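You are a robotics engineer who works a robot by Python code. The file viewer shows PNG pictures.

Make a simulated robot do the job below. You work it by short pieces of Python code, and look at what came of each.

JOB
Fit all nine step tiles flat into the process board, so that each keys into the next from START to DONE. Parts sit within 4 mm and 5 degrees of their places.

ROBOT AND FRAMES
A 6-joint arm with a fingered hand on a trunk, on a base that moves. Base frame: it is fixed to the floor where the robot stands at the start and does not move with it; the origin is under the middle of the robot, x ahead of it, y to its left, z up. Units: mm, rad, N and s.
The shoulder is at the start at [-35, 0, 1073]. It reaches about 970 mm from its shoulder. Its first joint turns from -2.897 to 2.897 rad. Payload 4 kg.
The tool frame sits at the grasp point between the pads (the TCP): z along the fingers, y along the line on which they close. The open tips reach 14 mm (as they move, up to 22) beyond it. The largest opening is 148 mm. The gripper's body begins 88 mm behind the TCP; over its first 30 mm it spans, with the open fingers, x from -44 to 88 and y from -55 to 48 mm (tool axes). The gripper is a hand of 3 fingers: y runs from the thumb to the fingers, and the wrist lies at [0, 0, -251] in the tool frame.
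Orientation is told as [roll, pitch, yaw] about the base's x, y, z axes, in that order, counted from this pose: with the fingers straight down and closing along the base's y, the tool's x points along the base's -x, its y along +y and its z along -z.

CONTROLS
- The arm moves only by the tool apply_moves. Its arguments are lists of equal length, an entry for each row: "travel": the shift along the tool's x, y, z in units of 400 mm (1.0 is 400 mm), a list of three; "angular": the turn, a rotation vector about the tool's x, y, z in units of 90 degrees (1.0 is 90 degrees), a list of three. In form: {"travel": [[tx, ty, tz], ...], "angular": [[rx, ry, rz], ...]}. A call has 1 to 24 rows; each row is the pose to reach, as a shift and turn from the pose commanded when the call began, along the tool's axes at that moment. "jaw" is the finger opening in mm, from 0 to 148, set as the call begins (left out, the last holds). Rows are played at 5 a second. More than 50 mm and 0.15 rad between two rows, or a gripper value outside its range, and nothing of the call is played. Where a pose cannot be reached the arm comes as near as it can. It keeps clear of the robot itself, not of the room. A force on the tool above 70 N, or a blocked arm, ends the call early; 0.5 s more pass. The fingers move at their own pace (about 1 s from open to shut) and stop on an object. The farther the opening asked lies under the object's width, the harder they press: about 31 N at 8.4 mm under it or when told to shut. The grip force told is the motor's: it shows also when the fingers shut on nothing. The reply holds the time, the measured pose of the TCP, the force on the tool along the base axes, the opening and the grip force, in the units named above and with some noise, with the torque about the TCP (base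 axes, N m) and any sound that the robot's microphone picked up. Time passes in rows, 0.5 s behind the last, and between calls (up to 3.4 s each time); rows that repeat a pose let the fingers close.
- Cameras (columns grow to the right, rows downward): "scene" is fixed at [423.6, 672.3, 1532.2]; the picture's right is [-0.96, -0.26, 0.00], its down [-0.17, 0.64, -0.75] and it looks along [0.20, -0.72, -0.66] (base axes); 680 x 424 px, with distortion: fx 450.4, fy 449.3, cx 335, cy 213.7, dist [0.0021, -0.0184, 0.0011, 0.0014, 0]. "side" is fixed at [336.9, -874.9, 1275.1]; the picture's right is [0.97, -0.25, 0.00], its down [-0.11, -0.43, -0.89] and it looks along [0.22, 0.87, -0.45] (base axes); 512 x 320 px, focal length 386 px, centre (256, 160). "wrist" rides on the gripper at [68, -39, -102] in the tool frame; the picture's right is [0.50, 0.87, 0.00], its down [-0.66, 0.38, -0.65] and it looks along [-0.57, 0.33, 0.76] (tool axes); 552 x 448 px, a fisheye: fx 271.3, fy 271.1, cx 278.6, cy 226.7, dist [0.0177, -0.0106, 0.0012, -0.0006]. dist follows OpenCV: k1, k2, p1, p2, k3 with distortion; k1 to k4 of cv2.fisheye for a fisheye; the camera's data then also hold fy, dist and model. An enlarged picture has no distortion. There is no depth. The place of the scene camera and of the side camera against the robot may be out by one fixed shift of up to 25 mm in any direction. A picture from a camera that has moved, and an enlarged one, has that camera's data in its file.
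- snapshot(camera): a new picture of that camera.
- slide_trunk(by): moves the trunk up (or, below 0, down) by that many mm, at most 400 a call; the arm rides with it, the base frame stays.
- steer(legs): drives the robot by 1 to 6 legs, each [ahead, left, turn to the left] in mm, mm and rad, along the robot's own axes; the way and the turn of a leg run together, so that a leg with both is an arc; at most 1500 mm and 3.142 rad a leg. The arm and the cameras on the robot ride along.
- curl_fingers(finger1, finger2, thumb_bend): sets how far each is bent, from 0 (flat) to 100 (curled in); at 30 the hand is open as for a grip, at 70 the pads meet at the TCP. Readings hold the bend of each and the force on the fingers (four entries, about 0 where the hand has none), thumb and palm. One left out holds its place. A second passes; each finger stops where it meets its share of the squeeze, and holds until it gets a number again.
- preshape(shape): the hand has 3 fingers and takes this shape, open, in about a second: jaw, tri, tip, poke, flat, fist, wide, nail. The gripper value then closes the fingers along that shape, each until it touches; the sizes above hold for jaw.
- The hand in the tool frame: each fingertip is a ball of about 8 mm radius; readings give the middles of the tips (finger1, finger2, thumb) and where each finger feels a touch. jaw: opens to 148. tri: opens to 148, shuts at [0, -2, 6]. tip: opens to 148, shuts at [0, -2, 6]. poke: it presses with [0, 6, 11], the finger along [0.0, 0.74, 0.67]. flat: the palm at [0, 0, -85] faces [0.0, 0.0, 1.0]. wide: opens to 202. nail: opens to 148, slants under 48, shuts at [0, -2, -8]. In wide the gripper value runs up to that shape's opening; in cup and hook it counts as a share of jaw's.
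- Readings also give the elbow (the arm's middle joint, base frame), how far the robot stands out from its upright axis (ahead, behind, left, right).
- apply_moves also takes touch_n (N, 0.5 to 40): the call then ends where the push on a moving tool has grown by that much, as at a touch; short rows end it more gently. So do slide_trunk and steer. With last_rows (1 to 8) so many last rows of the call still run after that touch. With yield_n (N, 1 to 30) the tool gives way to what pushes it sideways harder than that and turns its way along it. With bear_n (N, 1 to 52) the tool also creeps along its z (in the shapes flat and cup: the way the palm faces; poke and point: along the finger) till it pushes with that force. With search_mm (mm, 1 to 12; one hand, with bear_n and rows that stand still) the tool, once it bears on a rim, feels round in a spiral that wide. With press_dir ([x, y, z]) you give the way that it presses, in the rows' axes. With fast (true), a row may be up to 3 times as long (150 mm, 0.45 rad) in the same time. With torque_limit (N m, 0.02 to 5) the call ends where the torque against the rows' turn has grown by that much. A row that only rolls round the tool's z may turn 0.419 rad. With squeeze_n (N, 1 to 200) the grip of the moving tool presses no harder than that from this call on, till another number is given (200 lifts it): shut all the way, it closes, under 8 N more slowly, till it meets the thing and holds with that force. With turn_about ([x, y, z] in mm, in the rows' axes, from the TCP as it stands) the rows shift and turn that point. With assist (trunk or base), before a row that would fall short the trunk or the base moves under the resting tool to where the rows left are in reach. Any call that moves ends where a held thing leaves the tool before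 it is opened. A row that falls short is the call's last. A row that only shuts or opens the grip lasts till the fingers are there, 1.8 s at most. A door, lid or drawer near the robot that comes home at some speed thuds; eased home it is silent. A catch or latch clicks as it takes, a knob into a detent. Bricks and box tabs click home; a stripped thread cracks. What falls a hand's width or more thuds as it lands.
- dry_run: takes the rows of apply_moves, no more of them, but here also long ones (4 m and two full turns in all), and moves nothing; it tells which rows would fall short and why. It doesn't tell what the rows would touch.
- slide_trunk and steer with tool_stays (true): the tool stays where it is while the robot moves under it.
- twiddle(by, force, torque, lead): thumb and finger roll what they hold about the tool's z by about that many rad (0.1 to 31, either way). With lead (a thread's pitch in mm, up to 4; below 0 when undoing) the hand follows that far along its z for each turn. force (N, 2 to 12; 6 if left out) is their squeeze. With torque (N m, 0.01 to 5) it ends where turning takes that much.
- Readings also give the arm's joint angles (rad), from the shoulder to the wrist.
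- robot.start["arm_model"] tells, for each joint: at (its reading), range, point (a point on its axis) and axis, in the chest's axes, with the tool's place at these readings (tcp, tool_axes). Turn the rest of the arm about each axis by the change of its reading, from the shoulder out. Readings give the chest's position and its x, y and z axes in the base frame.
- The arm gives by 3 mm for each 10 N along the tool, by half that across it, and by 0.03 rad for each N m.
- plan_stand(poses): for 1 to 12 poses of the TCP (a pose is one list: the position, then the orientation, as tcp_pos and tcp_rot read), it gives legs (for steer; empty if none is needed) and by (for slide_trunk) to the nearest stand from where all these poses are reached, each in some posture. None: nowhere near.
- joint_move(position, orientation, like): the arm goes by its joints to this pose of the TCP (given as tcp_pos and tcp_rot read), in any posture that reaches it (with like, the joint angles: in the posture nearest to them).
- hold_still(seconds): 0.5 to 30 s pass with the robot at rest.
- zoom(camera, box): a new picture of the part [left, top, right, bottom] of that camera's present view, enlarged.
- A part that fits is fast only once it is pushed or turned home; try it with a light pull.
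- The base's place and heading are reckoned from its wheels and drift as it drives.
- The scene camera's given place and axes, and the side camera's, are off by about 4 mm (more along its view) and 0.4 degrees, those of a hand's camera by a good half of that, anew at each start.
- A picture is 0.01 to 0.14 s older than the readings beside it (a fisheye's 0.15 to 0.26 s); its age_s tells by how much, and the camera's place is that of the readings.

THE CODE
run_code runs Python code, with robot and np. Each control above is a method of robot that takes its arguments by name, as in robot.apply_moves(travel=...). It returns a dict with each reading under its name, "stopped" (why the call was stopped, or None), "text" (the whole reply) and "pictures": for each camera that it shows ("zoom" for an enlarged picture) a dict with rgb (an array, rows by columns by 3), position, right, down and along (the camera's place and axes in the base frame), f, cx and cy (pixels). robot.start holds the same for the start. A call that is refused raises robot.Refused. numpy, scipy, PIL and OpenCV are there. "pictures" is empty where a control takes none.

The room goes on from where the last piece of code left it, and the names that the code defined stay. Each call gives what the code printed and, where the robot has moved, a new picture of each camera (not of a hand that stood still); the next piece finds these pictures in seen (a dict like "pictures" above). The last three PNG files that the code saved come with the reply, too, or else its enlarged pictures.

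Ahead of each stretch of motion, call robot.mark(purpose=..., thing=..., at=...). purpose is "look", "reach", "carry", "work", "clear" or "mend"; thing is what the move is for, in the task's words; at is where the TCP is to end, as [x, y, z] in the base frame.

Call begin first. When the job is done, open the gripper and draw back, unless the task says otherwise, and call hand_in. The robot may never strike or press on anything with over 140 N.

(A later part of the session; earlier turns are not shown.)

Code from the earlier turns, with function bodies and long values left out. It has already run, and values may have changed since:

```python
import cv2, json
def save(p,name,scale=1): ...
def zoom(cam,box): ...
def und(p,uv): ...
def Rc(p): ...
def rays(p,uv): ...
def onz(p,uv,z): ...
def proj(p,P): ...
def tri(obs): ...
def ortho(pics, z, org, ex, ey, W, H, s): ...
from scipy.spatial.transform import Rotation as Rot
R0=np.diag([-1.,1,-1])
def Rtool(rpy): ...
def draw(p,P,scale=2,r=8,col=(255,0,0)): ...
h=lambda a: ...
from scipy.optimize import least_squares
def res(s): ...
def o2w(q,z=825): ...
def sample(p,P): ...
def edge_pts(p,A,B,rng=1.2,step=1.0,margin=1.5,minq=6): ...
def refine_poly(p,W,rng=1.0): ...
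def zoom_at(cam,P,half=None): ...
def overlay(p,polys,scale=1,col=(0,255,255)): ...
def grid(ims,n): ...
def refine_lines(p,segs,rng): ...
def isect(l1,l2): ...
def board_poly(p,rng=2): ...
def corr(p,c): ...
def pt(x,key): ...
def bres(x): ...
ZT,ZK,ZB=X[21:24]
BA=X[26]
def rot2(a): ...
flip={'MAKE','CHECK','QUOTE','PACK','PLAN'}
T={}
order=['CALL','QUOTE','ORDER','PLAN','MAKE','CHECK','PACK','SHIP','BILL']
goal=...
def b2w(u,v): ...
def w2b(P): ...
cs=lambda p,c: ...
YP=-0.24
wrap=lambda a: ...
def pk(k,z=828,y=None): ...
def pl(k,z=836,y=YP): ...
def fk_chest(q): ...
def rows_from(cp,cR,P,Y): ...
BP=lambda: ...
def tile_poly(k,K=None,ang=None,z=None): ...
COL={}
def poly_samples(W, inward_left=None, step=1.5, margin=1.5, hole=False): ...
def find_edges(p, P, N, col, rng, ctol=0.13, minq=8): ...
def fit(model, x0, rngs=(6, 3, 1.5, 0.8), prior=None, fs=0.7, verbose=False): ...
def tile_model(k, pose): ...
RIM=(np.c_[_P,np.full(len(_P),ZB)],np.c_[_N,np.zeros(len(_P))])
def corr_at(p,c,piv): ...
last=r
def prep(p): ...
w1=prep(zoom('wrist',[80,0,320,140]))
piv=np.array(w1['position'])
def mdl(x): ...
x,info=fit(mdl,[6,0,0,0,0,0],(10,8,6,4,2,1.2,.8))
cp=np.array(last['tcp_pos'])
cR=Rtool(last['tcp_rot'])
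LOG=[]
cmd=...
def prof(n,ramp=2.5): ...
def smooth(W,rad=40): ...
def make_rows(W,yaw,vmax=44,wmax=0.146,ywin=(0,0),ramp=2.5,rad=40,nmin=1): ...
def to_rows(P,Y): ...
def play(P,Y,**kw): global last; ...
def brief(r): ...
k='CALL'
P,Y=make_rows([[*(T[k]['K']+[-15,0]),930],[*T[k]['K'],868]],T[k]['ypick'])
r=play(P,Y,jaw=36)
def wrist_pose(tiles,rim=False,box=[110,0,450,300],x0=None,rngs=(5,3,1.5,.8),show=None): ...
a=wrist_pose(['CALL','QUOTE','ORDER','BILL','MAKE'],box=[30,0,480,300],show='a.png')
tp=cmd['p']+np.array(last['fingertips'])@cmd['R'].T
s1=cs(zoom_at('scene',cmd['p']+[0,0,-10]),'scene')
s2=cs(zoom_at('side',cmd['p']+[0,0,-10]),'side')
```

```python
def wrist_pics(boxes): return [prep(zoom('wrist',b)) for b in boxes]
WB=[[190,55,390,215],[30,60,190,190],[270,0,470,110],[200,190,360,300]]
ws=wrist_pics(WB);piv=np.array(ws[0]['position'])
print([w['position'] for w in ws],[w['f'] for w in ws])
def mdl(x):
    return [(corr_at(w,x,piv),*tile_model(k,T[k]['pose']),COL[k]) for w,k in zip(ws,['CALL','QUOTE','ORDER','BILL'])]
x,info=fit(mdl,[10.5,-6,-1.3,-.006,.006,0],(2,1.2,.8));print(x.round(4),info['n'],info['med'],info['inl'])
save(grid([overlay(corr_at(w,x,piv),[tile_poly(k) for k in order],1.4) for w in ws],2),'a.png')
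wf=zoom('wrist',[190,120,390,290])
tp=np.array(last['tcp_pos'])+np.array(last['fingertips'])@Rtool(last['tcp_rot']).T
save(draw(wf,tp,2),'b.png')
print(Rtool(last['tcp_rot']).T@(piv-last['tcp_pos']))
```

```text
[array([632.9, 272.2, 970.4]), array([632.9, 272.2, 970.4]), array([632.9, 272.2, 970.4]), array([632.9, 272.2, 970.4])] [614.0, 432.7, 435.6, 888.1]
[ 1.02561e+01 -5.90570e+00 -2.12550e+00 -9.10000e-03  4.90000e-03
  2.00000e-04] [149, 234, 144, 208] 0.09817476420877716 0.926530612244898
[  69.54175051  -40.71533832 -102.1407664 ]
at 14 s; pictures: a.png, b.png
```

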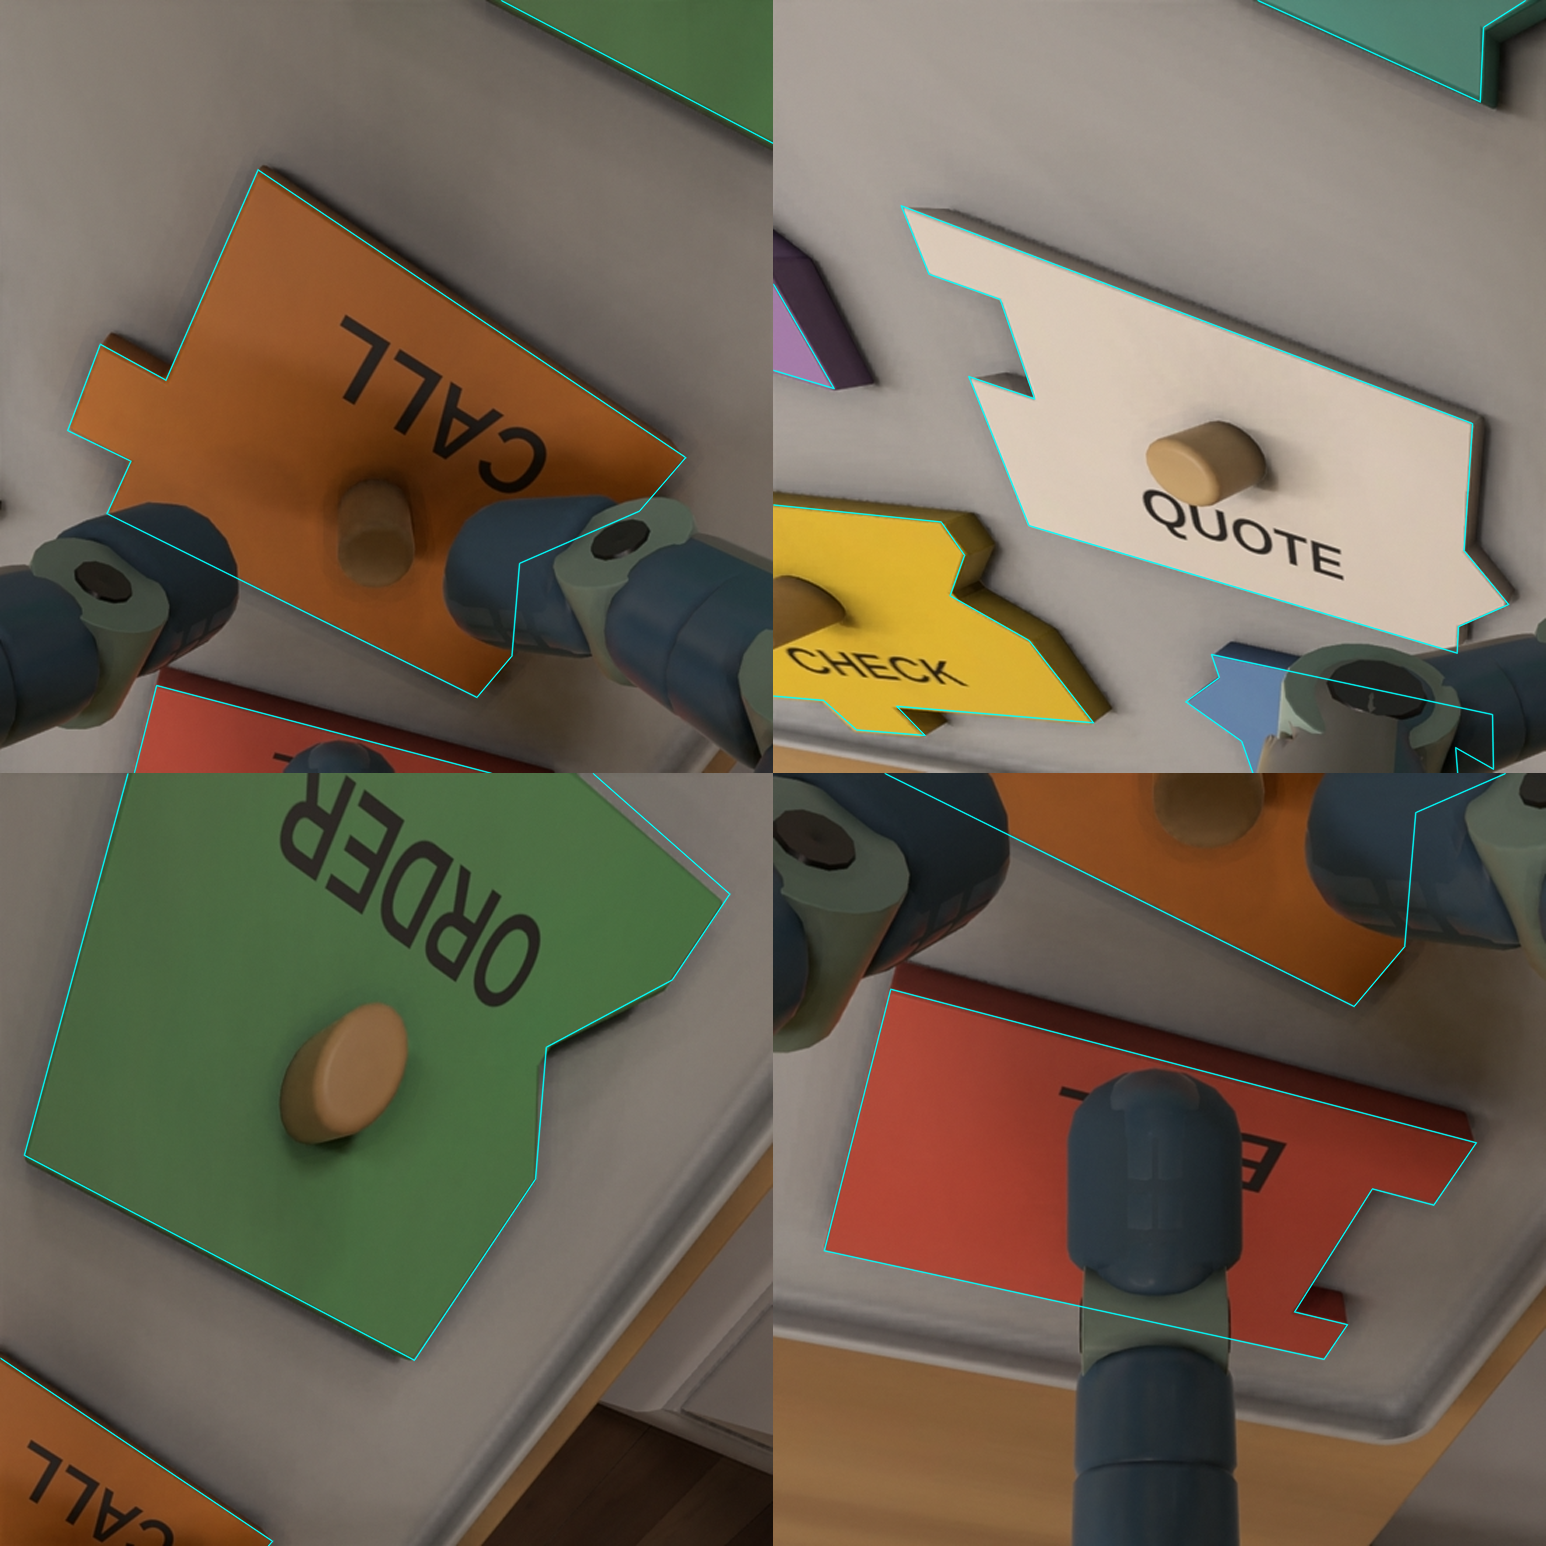

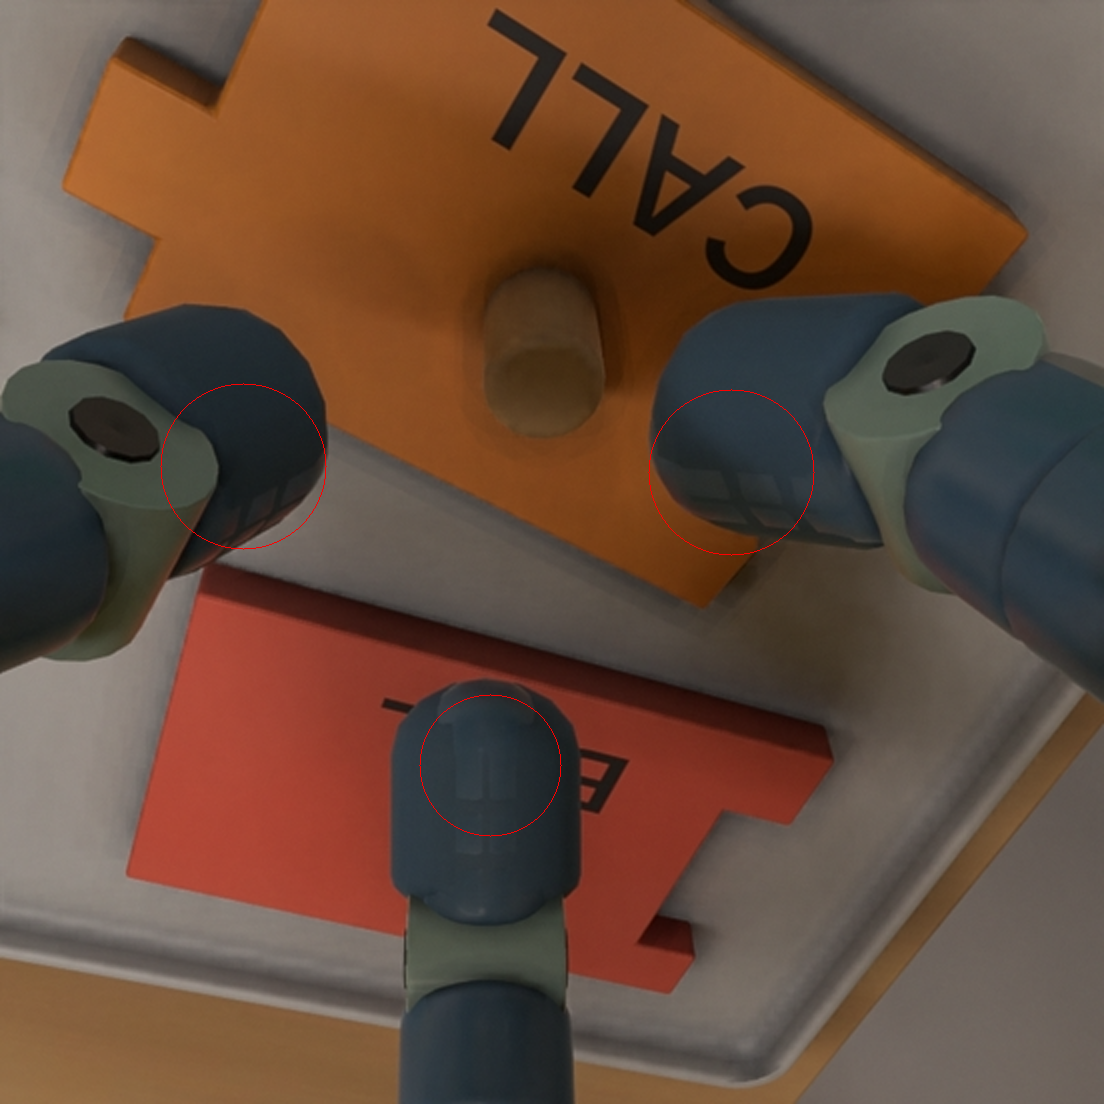

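```python
a=corr_at(ws[0],x,piv)
cmd['p']=cmd['p']+[0.5,-7.0,0]
HE=[dict(cmd=cmd['p'].copy(),yaw=cmd['yaw'],pos=a['position'].copy(),R=Rc(a),given=piv.copy(),Rg=Rc(ws[0]))]
k='CALL'
P,Y=make_rows([[*T[k]['K'],848],[*T[k]['K'],831]],cmd['yaw'],vmax=6,ramp=1.5,rad=10)
print(len(P))
r=play(P,Y,touch_n=5);brief(r)
if r['stopped'] is None:
    r=play([cmd['p']]*2,[cmd['yaw']]*2,jaw=0,squeeze_n=20);brief(r)
```

```text
8
t 16.7 pos [714.1, 280.2, 831.4] rot [0.001, -0.002, -0.499] cmd [717.8 273.6 831. ] -0.5066 F [0.5, -0.4, 0.4] M [-0.01, 0.02, 0.0] open 35.7 grip 0.1 [0.0, 0.0, 0.0, 0.0, 0.0, 0.0] tips [[22.4, 13.1, 5.4], [-22.2, 13.2, 6.1], [0.2, -26.3, 5.7]] q [0.939, 0.843, 0.0, 1.281, 0.171, 0.92, -0.759]
["joints allow a turn about the tool's z of: [3.665, -2.269]", 'trunk travel left (down, up): [-225.0, 92.0]', 'chest position: [137.9, -1.2, 1077.2]']
t 18.5 pos [714.2, 280.2, 831.5] rot [0.003, -0.002, -0.499] cmd [717.8 273.6 831. ] -0.5066 F [-0.6, -0.1, -0.4] M [0.0, -0.02, -0.01] open 9.4 grip 19.9 [18.8, 18.8, 0.0, 0.0, 18.6, 0.0] tips [[9.5, 6.0, 5.7], [-9.7, 5.8, 6.2], [0.1, -11.3, 4.2]] q [0.939, 0.843, 0.0, 1.281, 0.171, 0.92, -0.761]
['mean force: [0.04, 0.05, 0.16]', 'touch: [[6.0, 4.4, 6.4], [-6.4, 3.4, 6.1], [0.6, -7.1, 5.5]]', "joints allow a turn about the tool's z of: [3.665, -2.269]", 'trunk travel left (down, up): [-225.0, 92.0]', 'chest position: [137.9, -1.2, 1077.2]']
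at 19 s; pictures: scene, wrist, side
```

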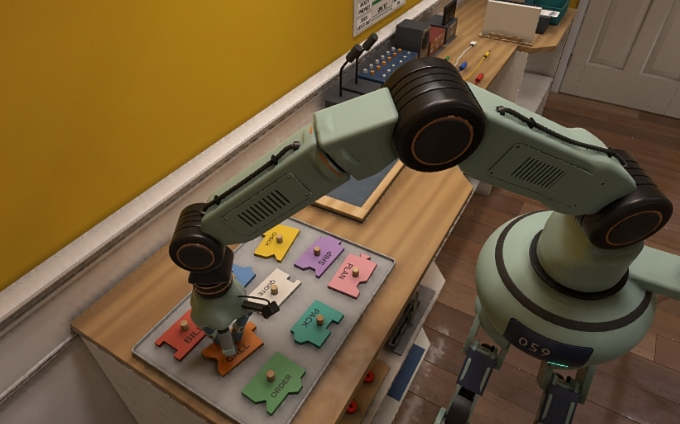

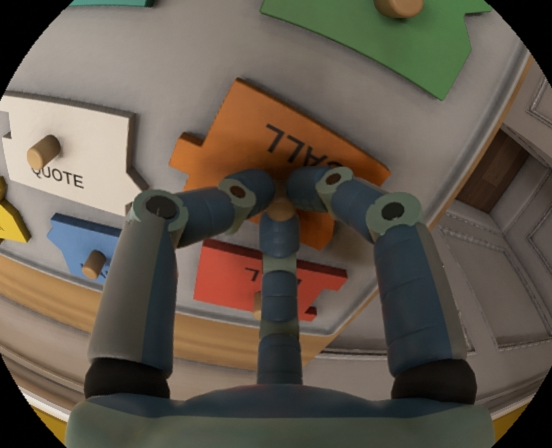

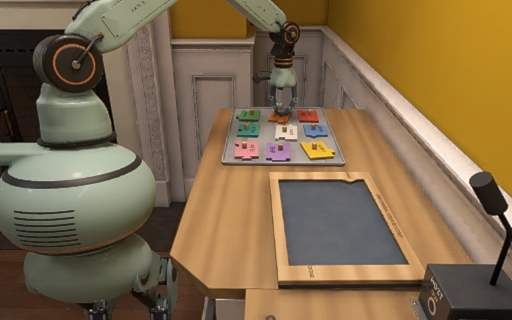

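```python
def regular(k):
    L=T[k]['loc'].copy();n=len(L)
    e=np.roll(L,-1,0)-L
    for ax in (0,1):
        segs=[i for i in range(n) if abs(e[i,ax])<0.08*abs(e[i,1-ax])]
        vals={i:(L[i,ax]+L[(i+1)%n,ax])/2 for i in segs}
        for i in segs:
            g=[j for j in segs if abs(vals[j]-vals[i])<0.8]
            v=np.average([vals[j] for j in g],weights=[abs(e[j,1-ax]) for j in g])
            L[i,ax]=v;L[(i+1)%n,ax]=v
    return L
for k in order:
    L=regular(k)
    e=np.roll(L,-1,0)-L
    hy=sorted({round(L[i,1],3) for i in range(len(L)) if abs(e[i,1])<1e-6 and (abs(L[i,1]-26.5)<1.5 or abs(L[i,1]+38.5)<1.5)})
    cand=sorted({round(L[i,0],3) for i in range(len(L)) if abs(L[i,1]-hy[0])<1e-2 or abs(L[i,1]-hy[-1])<1e-2})
    c=np.array([(cand[0]+cand[-1])/2,(hy[0]+hy[-1])/2+6])
    L-=c;T[k]['w']=cand[-1]-cand[0];T[k]['loc']=L;T[k]['K']=T[k]['K']+rot2(T[k]['ang'])@c
    T[k]['pose']=np.r_[T[k]['K'],ZT,T[k]['ang']];T[k]['smp']=poly_samples(L)[:2]
    print(k,c.round(2),round(T[k]['w'],2),round(hy[-1]-hy[0],2))
def poly3(k,pose):
    R=Rot.from_rotvec([0,0,pose[3]]).as_matrix()
    if len(pose)>4: R=Rot.from_rotvec([pose[4],pose[5],0]).as_matrix()@R
    return np.c_[T[k]['loc'],np.zeros(len(T[k]['loc']))]@R.T+pose[:3]
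WB=[[160,50,400,260],[20,70,190,230],[360,40,530,240],[230,0,480,110],[60,0,250,110],[170,215,390,340]]
def measure(k,pose0,refs,rim=False,rngs=(3,1.5,.9,.7),x0=None,show=True,fixed=True):
    ws=wrist_pics(WB);piv=np.array(ws[0]['position'])
    fx=[prep(cs(zoom_at(c,pose0[:3],hw),c)) for c,hw in (('scene',None),('side',56))] if fixed else []
    if x0 is None: x0=WX
    def vis(p,P,N):
        uv=proj(p,P);H,W=p['rgb'].shape[:2]
        return (uv[:,0]>8)&(uv[:,0]<W-8)&(uv[:,1]>8)&(uv[:,1]<H-8)&((P-p['position'])@p['along']>10)
    stat=[(*tile_model(j,T[j]['pose']),COL[j]) for j in refs]+([(*RIM,COL['rim'])] if rim else [])
    items=[]
    for P,N,c in stat:
        used=np.zeros(len(P),bool)
        for i,w in enumerate(ws):
            m=vis(corr_at(w,x0,piv),P,N)&~used&(np.linalg.norm(P[:,:2]-pose0[:2],axis=1)<190);used|=m
            if m.sum()>3: items.append(('w',i,P[m],N[m],c))
        for i,p in enumerate(fx):
            m=vis(p,P,N)
            if m.sum()>3: items.append(('f',i,P[m],N[m],c))
    def cams(x):
        W_=[corr_at(w,x[:6],piv) for w in ws]
        F_=[corr(p,np.r_[x[12+2*i]*p['right']+x[13+2*i]*p['down'],0,0,0]) for i,p in enumerate(fx)]
        return W_,F_
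    def mdl(x):
        W_,F_=cams(x);tm=tile_model(k,x[6:12])
        return [(p,*tm,COL[k]) for p in [W_[0]]+F_]+[((W_ if t=='w' else F_)[i],P,N,c) for t,i,P,N,c in items]
    xi=np.r_[x0,pose0[:4],(pose0[4:6] if len(pose0)>4 else [0,0]),np.zeros(2*len(fx))]
    x,info=fit(mdl,xi,rngs,prior=lambda x:np.r_[x[12:]*.3,(x[:3]-x0[:3])*.03,(x[3:6]-x0[3:6])*15,x[10:12]*3])
    W_,F_=cams(x);pose=x[6:12]
    Rcm=Rtool([0,0,cmd['yaw']])
    print('wx',x[:6].round(4),'fixed shifts',x[12:].round(2),'n',info['n'][:3],sum(info['n'][3:]),'med',round(info['med'],3),'inl',round(info['inl'],2))
    print('pose',pose.round(4),'tile-cmd',(pose[:3]-cmd['p']).round(2),'cam in cmd tool',(Rcm.T@(W_[0]['position']-cmd['p'])).round(2),'tile in cam',(Rc(W_[0]).T@(pose[:3]-W_[0]['position'])).round(2))
    if show:
        polys=[poly3(k,pose)]+[poly3(j,T[j]['pose']) for j in refs]+([BP()] if rim else [])
        ims=[overlay(W_[0],polys,1.55)]
        if fx: ims.append(np.vstack([overlay(F_[0],polys,1.0),overlay(F_[1],polys,1.328)]))
        save(grid(ims,2) if not fx else np.hstack([np.pad(i,((0,860-i.shape[0]),(0,0),(0,0))) for i in ims]),'m.png')
    M=dict(k=k,pose=pose.copy(),wx=x[:6].copy(),cmd=cmd['p'].copy(),yaw=cmd['yaw'],cam=W_[0]['position'].copy(),camR=Rc(W_[0]),given=piv,W=W_,F=F_,info=info)
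    MS.append(M);return M
MS=[];WX=np.array([10.3,-5.9,-2.1,-.009,.005,0])
M=measure('CALL',T['CALL']['pose'],[j for j in order if j!='CALL'])
print((M['pose'][:4]-T['CALL']['pose']).round(4))
```

```text
CALL [-0.04  0.03] 88.56 65.04
QUOTE [ 0.19 -0.03] 105.07 64.86
ORDER [ 0.01 -0.04] 90.49 64.97
PLAN [-0.27 -0.11] 100.99 64.38
MAKE [-0.28 -0.33] 80.76 65.07
CHECK [-0.55  0.08] 102.79 64.87
PACK [-0.09 -0.15] 82.81 65.01
SHIP [0.23 0.22] 98.5 64.51
BILL [0.23 0.28] 102.48 65.29
wx [ 9.7224e+00 -5.2768e+00 -1.8798e+00 -1.9000e-03  1.9000e-03 -5.7000e-03] fixed shifts [0.07 0.08 0.1  0.08] n [115, 122, 136] 2193 med 0.118 inl 0.82
pose [ 7.184845e+02  2.744206e+02  8.134387e+02 -2.080700e+00 -2.050000e-02
 -2.800000e-03] tile-cmd [  0.7    0.82 -17.56] cam in cmd tool [ 64.95 -37.04 -99.02] tile in cam [  0.47 -19.29 137.54]
[ 0.6579  0.801   0.5337 -0.0046]
at 19 s; pictures: m.png
```

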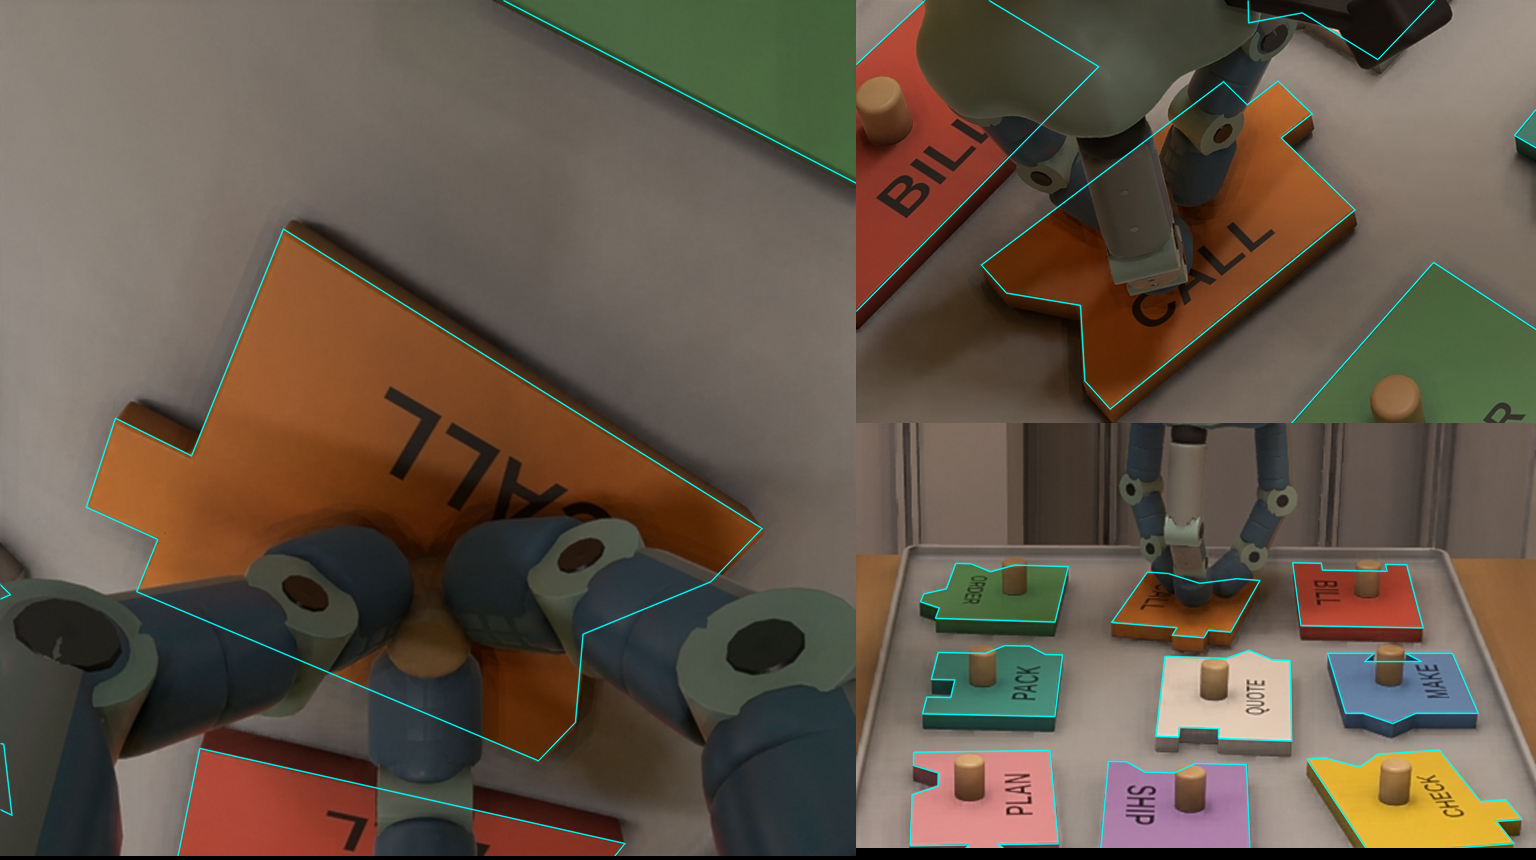

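```python
ZC=888
def carry(k,M,off=(0,0),dyaw=0,hover=4.0,**kw):
    pose=M['pose'];d=wrap(BA-pose[3])
    if k in flip: d%=2*np.pi
    rel=rot2(d)@(pose[:2]-cmd['p'][:2])
    xy=b2w(*goal[k])-rel+np.array(off)
    z=ZB+8+hover+(cmd['p'][2]-pose[2])
    yaw=cmd['yaw']+d+dyaw
    P,Y=make_rows([[*cmd['p'][:2],ZC],[*xy,ZC],[*xy,z]],yaw,rad=24,ywin=(2,2),ramp=3,**kw)
    return P,Y
k='CALL'
P,Y=carry(k,M)
print(len(P),np.c_[P,Y].round(2),robot.dry_run(**dict(zip(('travel','angular'),to_rows(P,Y))))['text'])
```

```text
17 [[ 7.1778e+02  2.7360e+02  8.3792e+02 -5.1000e-01]
 [ 7.1778e+02  2.7360e+02  8.5869e+02 -5.1000e-01]
 [ 7.1812e+02  2.5912e+02  8.8679e+02 -5.0000e-01]
 [ 7.1908e+02  2.1770e+02  8.8800e+02 -4.8000e-01]
 [ 7.2005e+02  1.7617e+02  8.8800e+02 -4.6000e-01]
 [ 7.2101e+02  1.3464e+02  8.8800e+02 -4.3000e-01]
 [ 7.2198e+02  9.3110e+01  8.8800e+02 -4.1000e-01]
 [ 7.2294e+02  5.1580e+01  8.8800e+02 -3.8000e-01]
 [ 7.2391e+02  1.0050e+01  8.8800e+02 -3.6000e-01]
 [ 7.2487e+02 -3.1480e+01  8.8800e+02 -3.3000e-01]
 [ 7.2584e+02 -7.3010e+01  8.8800e+02 -3.1000e-01]
 [ 7.2680e+02 -1.1454e+02  8.8800e+02 -2.8000e-01]
 [ 7.2777e+02 -1.5607e+02  8.8800e+02 -2.6000e-01]
 [ 7.2873e+02 -1.9760e+02  8.8800e+02 -2.4000e-01]
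 [ 7.2945e+02 -2.2849e+02  8.7766e+02 -2.4000e-01]
 [ 7.2951e+02 -2.3105e+02  8.5728e+02 -2.4000e-01]
 [ 7.2951e+02 -2.3105e+02  8.5035e+02 -2.4000e-01]] every row is in reach
fingertips at the last pose, as now bent (base frame): [[721.0, -216.0, 845.0], [741.0, -220.0, 845.0], [727.0, -234.0, 846.0]]
at 19 s; pictures: scene, wrist, side
```

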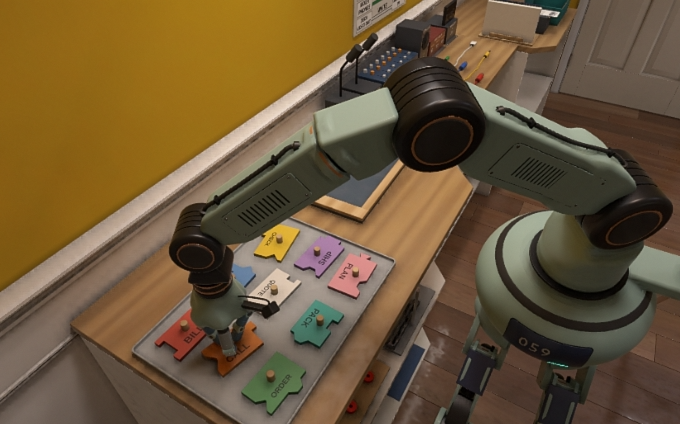

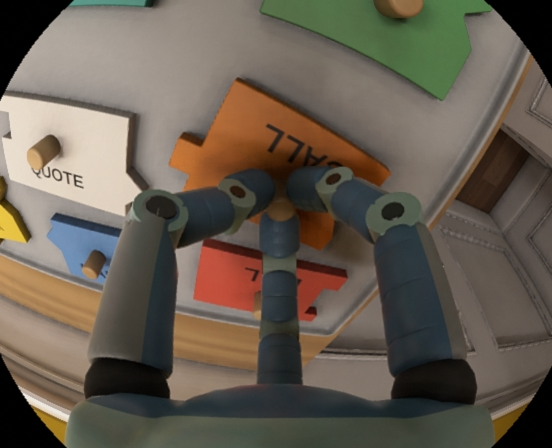

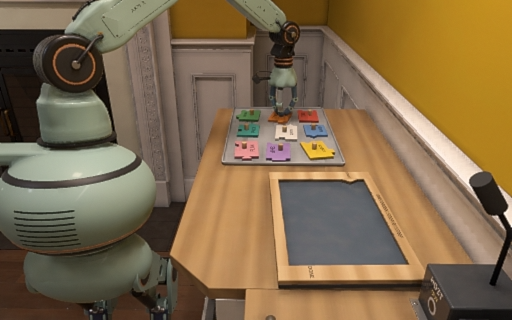

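```python
def carry(k,M,off=(0,0),dyaw=0,hover=4.0,ramp=5,ywin=(3,3),**kw):
    pose=M['pose'];d=wrap(BA-pose[3])
    if k in flip: d%=2*np.pi
    rel=rot2(d)@(pose[:2]-cmd['p'][:2])
    xy=b2w(*goal[k])-rel+np.array(off)
    z=ZB+8+hover+(cmd['p'][2]-pose[2])
    yaw=cmd['yaw']+d+dyaw
    P,Y=make_rows([[*cmd['p'][:2],ZC],[*xy,ZC],[*xy,z]],yaw,rad=24,ywin=ywin,ramp=ramp,**kw)
    tl=rot2(d)@pose[4:6]
    pred=np.r_[b2w(*goal[k]),ZB+8+hover,BA,tl]
    return P,Y,pred
P,Y,pred=carry(k,M,hover=6)
robot.mark(purpose='carry',thing='CALL tile',at=[*map(float,b2w(*goal[k])),838.])
r=play(P,Y);brief(r)
def err(M):
    p=M['pose'];e=w2b(p[:2])-goal[M['k']]
    print('ERR u,v',e.round(2),'yaw deg',round(np.degrees(wrap(p[3]-BA)),2),'top above rim',round(p[2]-ZB,2),'tilt',p[4:6].round(3));return e
x0=np.r_[MS[-1]['wx'][:3]+[-2,0,0],MS[-1]['wx'][3:]]
M=measure(k,pred,[],rim=True,rngs=(6,4,2.5,1.5,.9,.7),x0=x0);err(M)
```

```text
STOPPED: stopped in row 18: the held thing left the tool; the commanded pose is now the measured one
t 22.5 pos [730.1, -218.6, 876.2] rot [0.003, 0.006, -0.23] cmd [717.8 273.6 831. ] -0.5066 F [-0.2, -0.5, 0.0] M [0.0, 0.01, -0.02] open 0.0 grip 9.8 [0.0, 0.0, 0.0, 0.0, 0.1, 0.0] tips [[7.2, 3.6, 6.9], [-6.4, 3.8, 5.8], [-0.7, -8.0, 5.7]] q [1.758, 0.948, 0.0, 1.185, 0.194, 1.056, -1.854]
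["joints allow a turn about the tool's z of: [4.712, -1.047]", 'trunk travel left (down, up): [-225.0, 92.0]', 'chest position: [137.6, -0.9, 1077.3]', 'stopped in row 18: the held thing left the tool; the commanded pose is now the measured one']
wx [-0.4113  1.4078  0.5128 -0.0366 -0.0261 -0.0208] fixed shifts [-0.02 -0.07 -0.09 -0.44] n [28, 10, 47] 295 med 0.048 inl 0.91
pose [ 7.310288e+02 -2.290480e+02  8.364938e+02 -1.853600e+00 -2.150000e-02
  8.050000e-02] tile-cmd [  13.24 -502.65    5.49] cam in cmd tool [-192.82 -482.09 -149.11] tile in cam [ -4.02 -36.39 160.03]
ERR u,v [-1.25 -0.79] yaw deg -2.52 top above rim 15.7 tilt [-0.022  0.081]
at 23 s; pictures: scene, wrist, side, m.png
```

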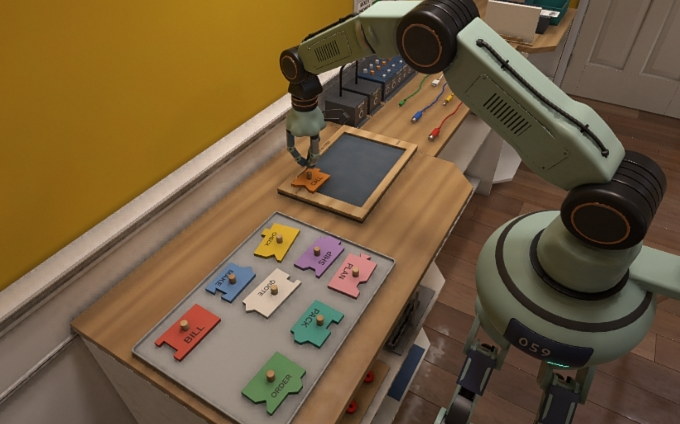

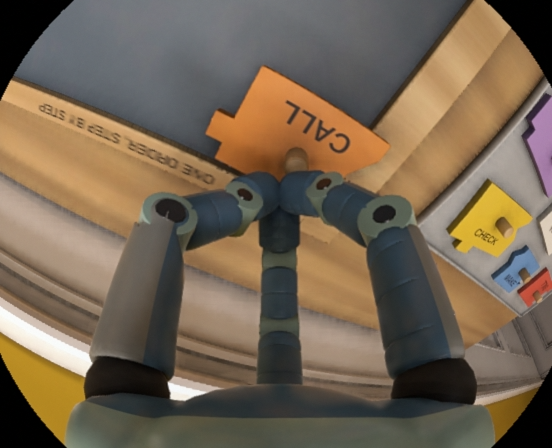

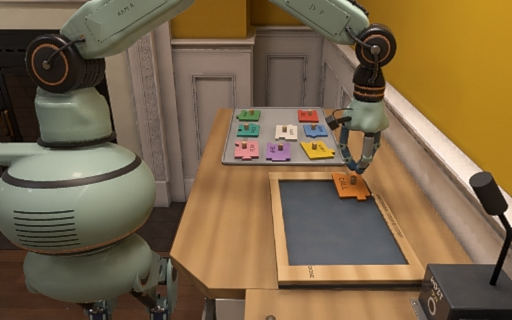

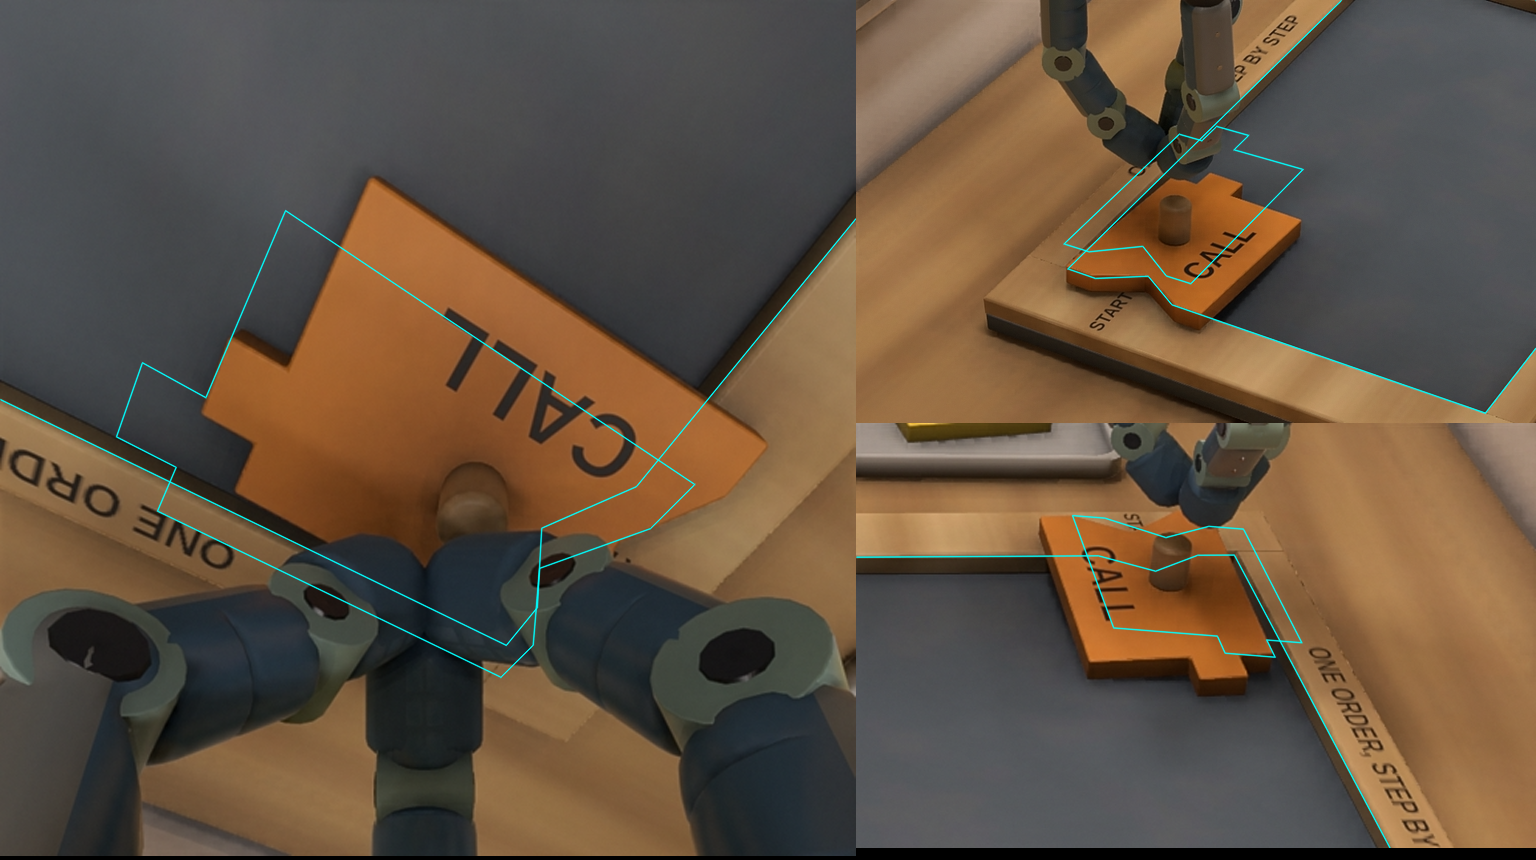

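```python
w0=robot.start['pictures']['wrist']
def orth(M):
    u_,_,vt=np.linalg.svd(M);return u_@vt
RM=R0.T@orth(Rc(w0))      # given mount rotation
PM=np.array([69.4,-39.5,-101.6])
def tool_given(w):
    R=orth(Rc(w))@RM.T;return np.array(w['position'])-R@PM,R
def rpy(R): return Rot.from_matrix(R@R0).as_euler('xyz')
print('hover',rpy(HE[0]['Rg']@RM.T).round(4))
wn=zoom('wrist',WB[0]);pg,Rg=tool_given(wn);print(pg,rpy(Rg).round(4),last['tcp_pos'])
cmd['p']=pg+[2,-6,0];cmd['yaw']=rpy(Rg)[2]-.006
# the tile from the fixed cameras
s1=prep(cs(zoom_at('scene',[725,-220,825]),'scene'));s2=prep(cs(zoom_at('side',[725,-220,825]),'side'))
save(np.vstack([cv2.resize(s1['rgb'],None,fx=2,fy=2,interpolation=cv2.INTER_CUBIC)[:,168:1192],cv2.resize(s2['rgb'],None,fx=2,fy=2,interpolation=cv2.INTER_CUBIC)]),'a.png')
```

```text
hover [ 0.0033 -0.0012 -0.5021]
[ 729.14572745 -219.60611492  877.89870225] [ 0.0049  0.0043 -0.2291] [730.1, -218.6, 876.2]
at 23 s; pictures: a.png
```

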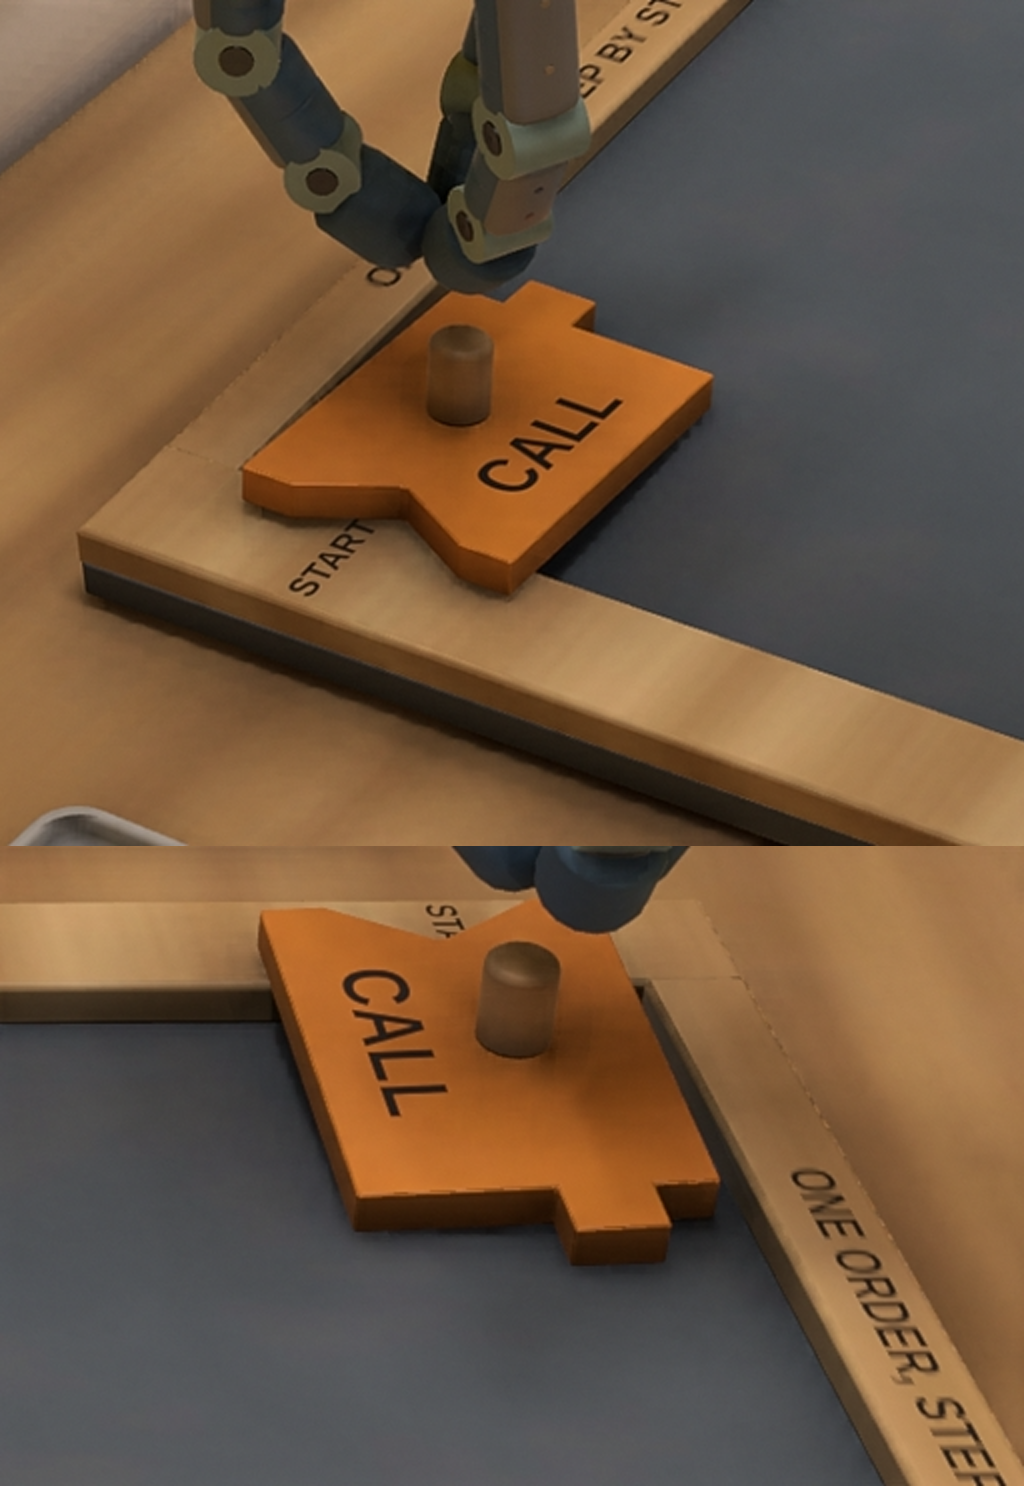

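```python
ob=[(s1,0,(243+168,468)),(s1,7,(511+168,563)),(s1,6,(713+168,375)),(s2,7,(260,911-846)),(s2,6,(357,1197-846)),(s2,1,(718,1183-846))]
r_=least_squares(lambda x:np.concatenate([proj(p,poly3('CALL',x)[i])[0]-h(uv) for p,i,uv in ob]),[725,-220,825,BA,0,0]);print(r_.x.round(3),np.abs(r_.fun).max())
wn_=prep(zoom('wrist',[60,0,500,240]));piv=np.array(wn_['position'])
x,info=fit(lambda x:[(corr_at(wn_,x,piv),*RIM,COL['rim']),(corr_at(wn_,x,piv),*tile_model('CALL',r_.x),COL['CALL'])],[7,-5,-2,-.003,.002,-.005],(5,3,1.5,.9),prior=lambda x:(x[3:]-[-.003,.002,-.005])*100);print(x.round(4),info['med'])
M=measure('CALL',r_.x,['CHECK','MAKE','SHIP'],rim=True,rngs=(2,1.2,.8),x0=x);err(M)
```

```text
[ 7.26816e+02 -2.16027e+02  8.27064e+02 -1.79100e+00  1.06000e-01
 -4.80000e-02] 0.7739811347310592
[ 7.2075e+00 -4.6205e+00 -1.4455e+00 -2.8000e-03  2.5000e-03 -4.3000e-03] 0.09385410689090075
wx [ 7.3584e+00 -4.2294e+00 -1.4427e+00 -6.1000e-03  3.5000e-03 -5.9000e-03] fixed shifts [ 0.03 -0.05 -0.12 -0.45] n [148, 206, 194] 347 med 0.051 inl 0.94
pose [ 7.268099e+02 -2.159248e+02  8.276952e+02 -1.792300e+00  9.920000e-02
 -5.520000e-02] tile-cmd [ -4.34   9.68 -50.2 ] cam in cmd tool [  63.92  -37.44 -100.26] tile in cam [ 10.77 -42.26 161.68]
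ERR u,v [-13.     6.41] yaw deg 0.99 top above rim 6.9 tilt [ 0.099 -0.055]
at 23 s; pictures: m.png
```

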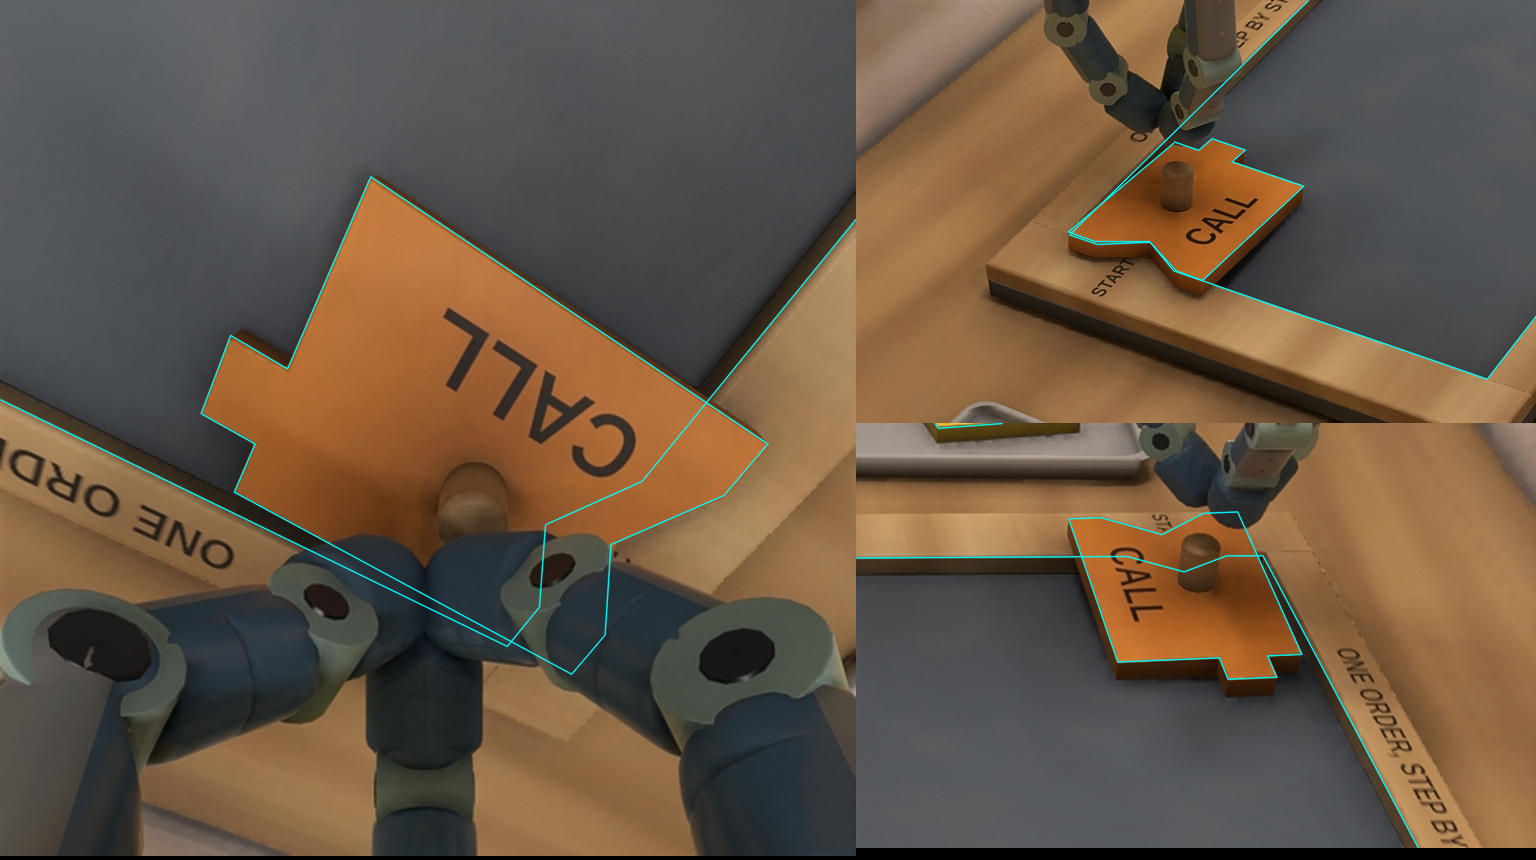

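```python
M0=MS[0]
def knob_lines(pose,r=7,hh=17):
    R=Rot.from_rotvec([pose[4],pose[5],0]).as_matrix();t=np.linspace(0,2*np.pi,40)
    return [np.c_[r*np.cos(t),r*np.sin(t),np.full(40,z)]@R.T+pose[:3] for z in (0,hh)]
def crop(p,P,half,scale,polys=[]):
    u,v=proj(p,P)[0];im=overlay(p,polys,scale) if polys else cv2.resize(p['rgb'],None,fx=scale,fy=scale,interpolation=cv2.INTER_CUBIC)
    u,v=int(u*scale),int(v*scale);return im[max(0,v-half):v+half,max(0,u-half):u+half]
c0=M0['pose'][:3]+[0,0,14]
kl=knob_lines(M0['pose'])
save(grid([crop(M0['W'][0],c0,380,3,kl),crop(M0['F'][0],c0,380,4,kl),crop(M0['F'][1],c0,380,8,kl),crop(M['F'][1],M['pose'][:3]+[0,0,25],380,5,knob_lines(M['pose']))],2),'a.png')
```

```text
at 23 s; pictures: a.png
```

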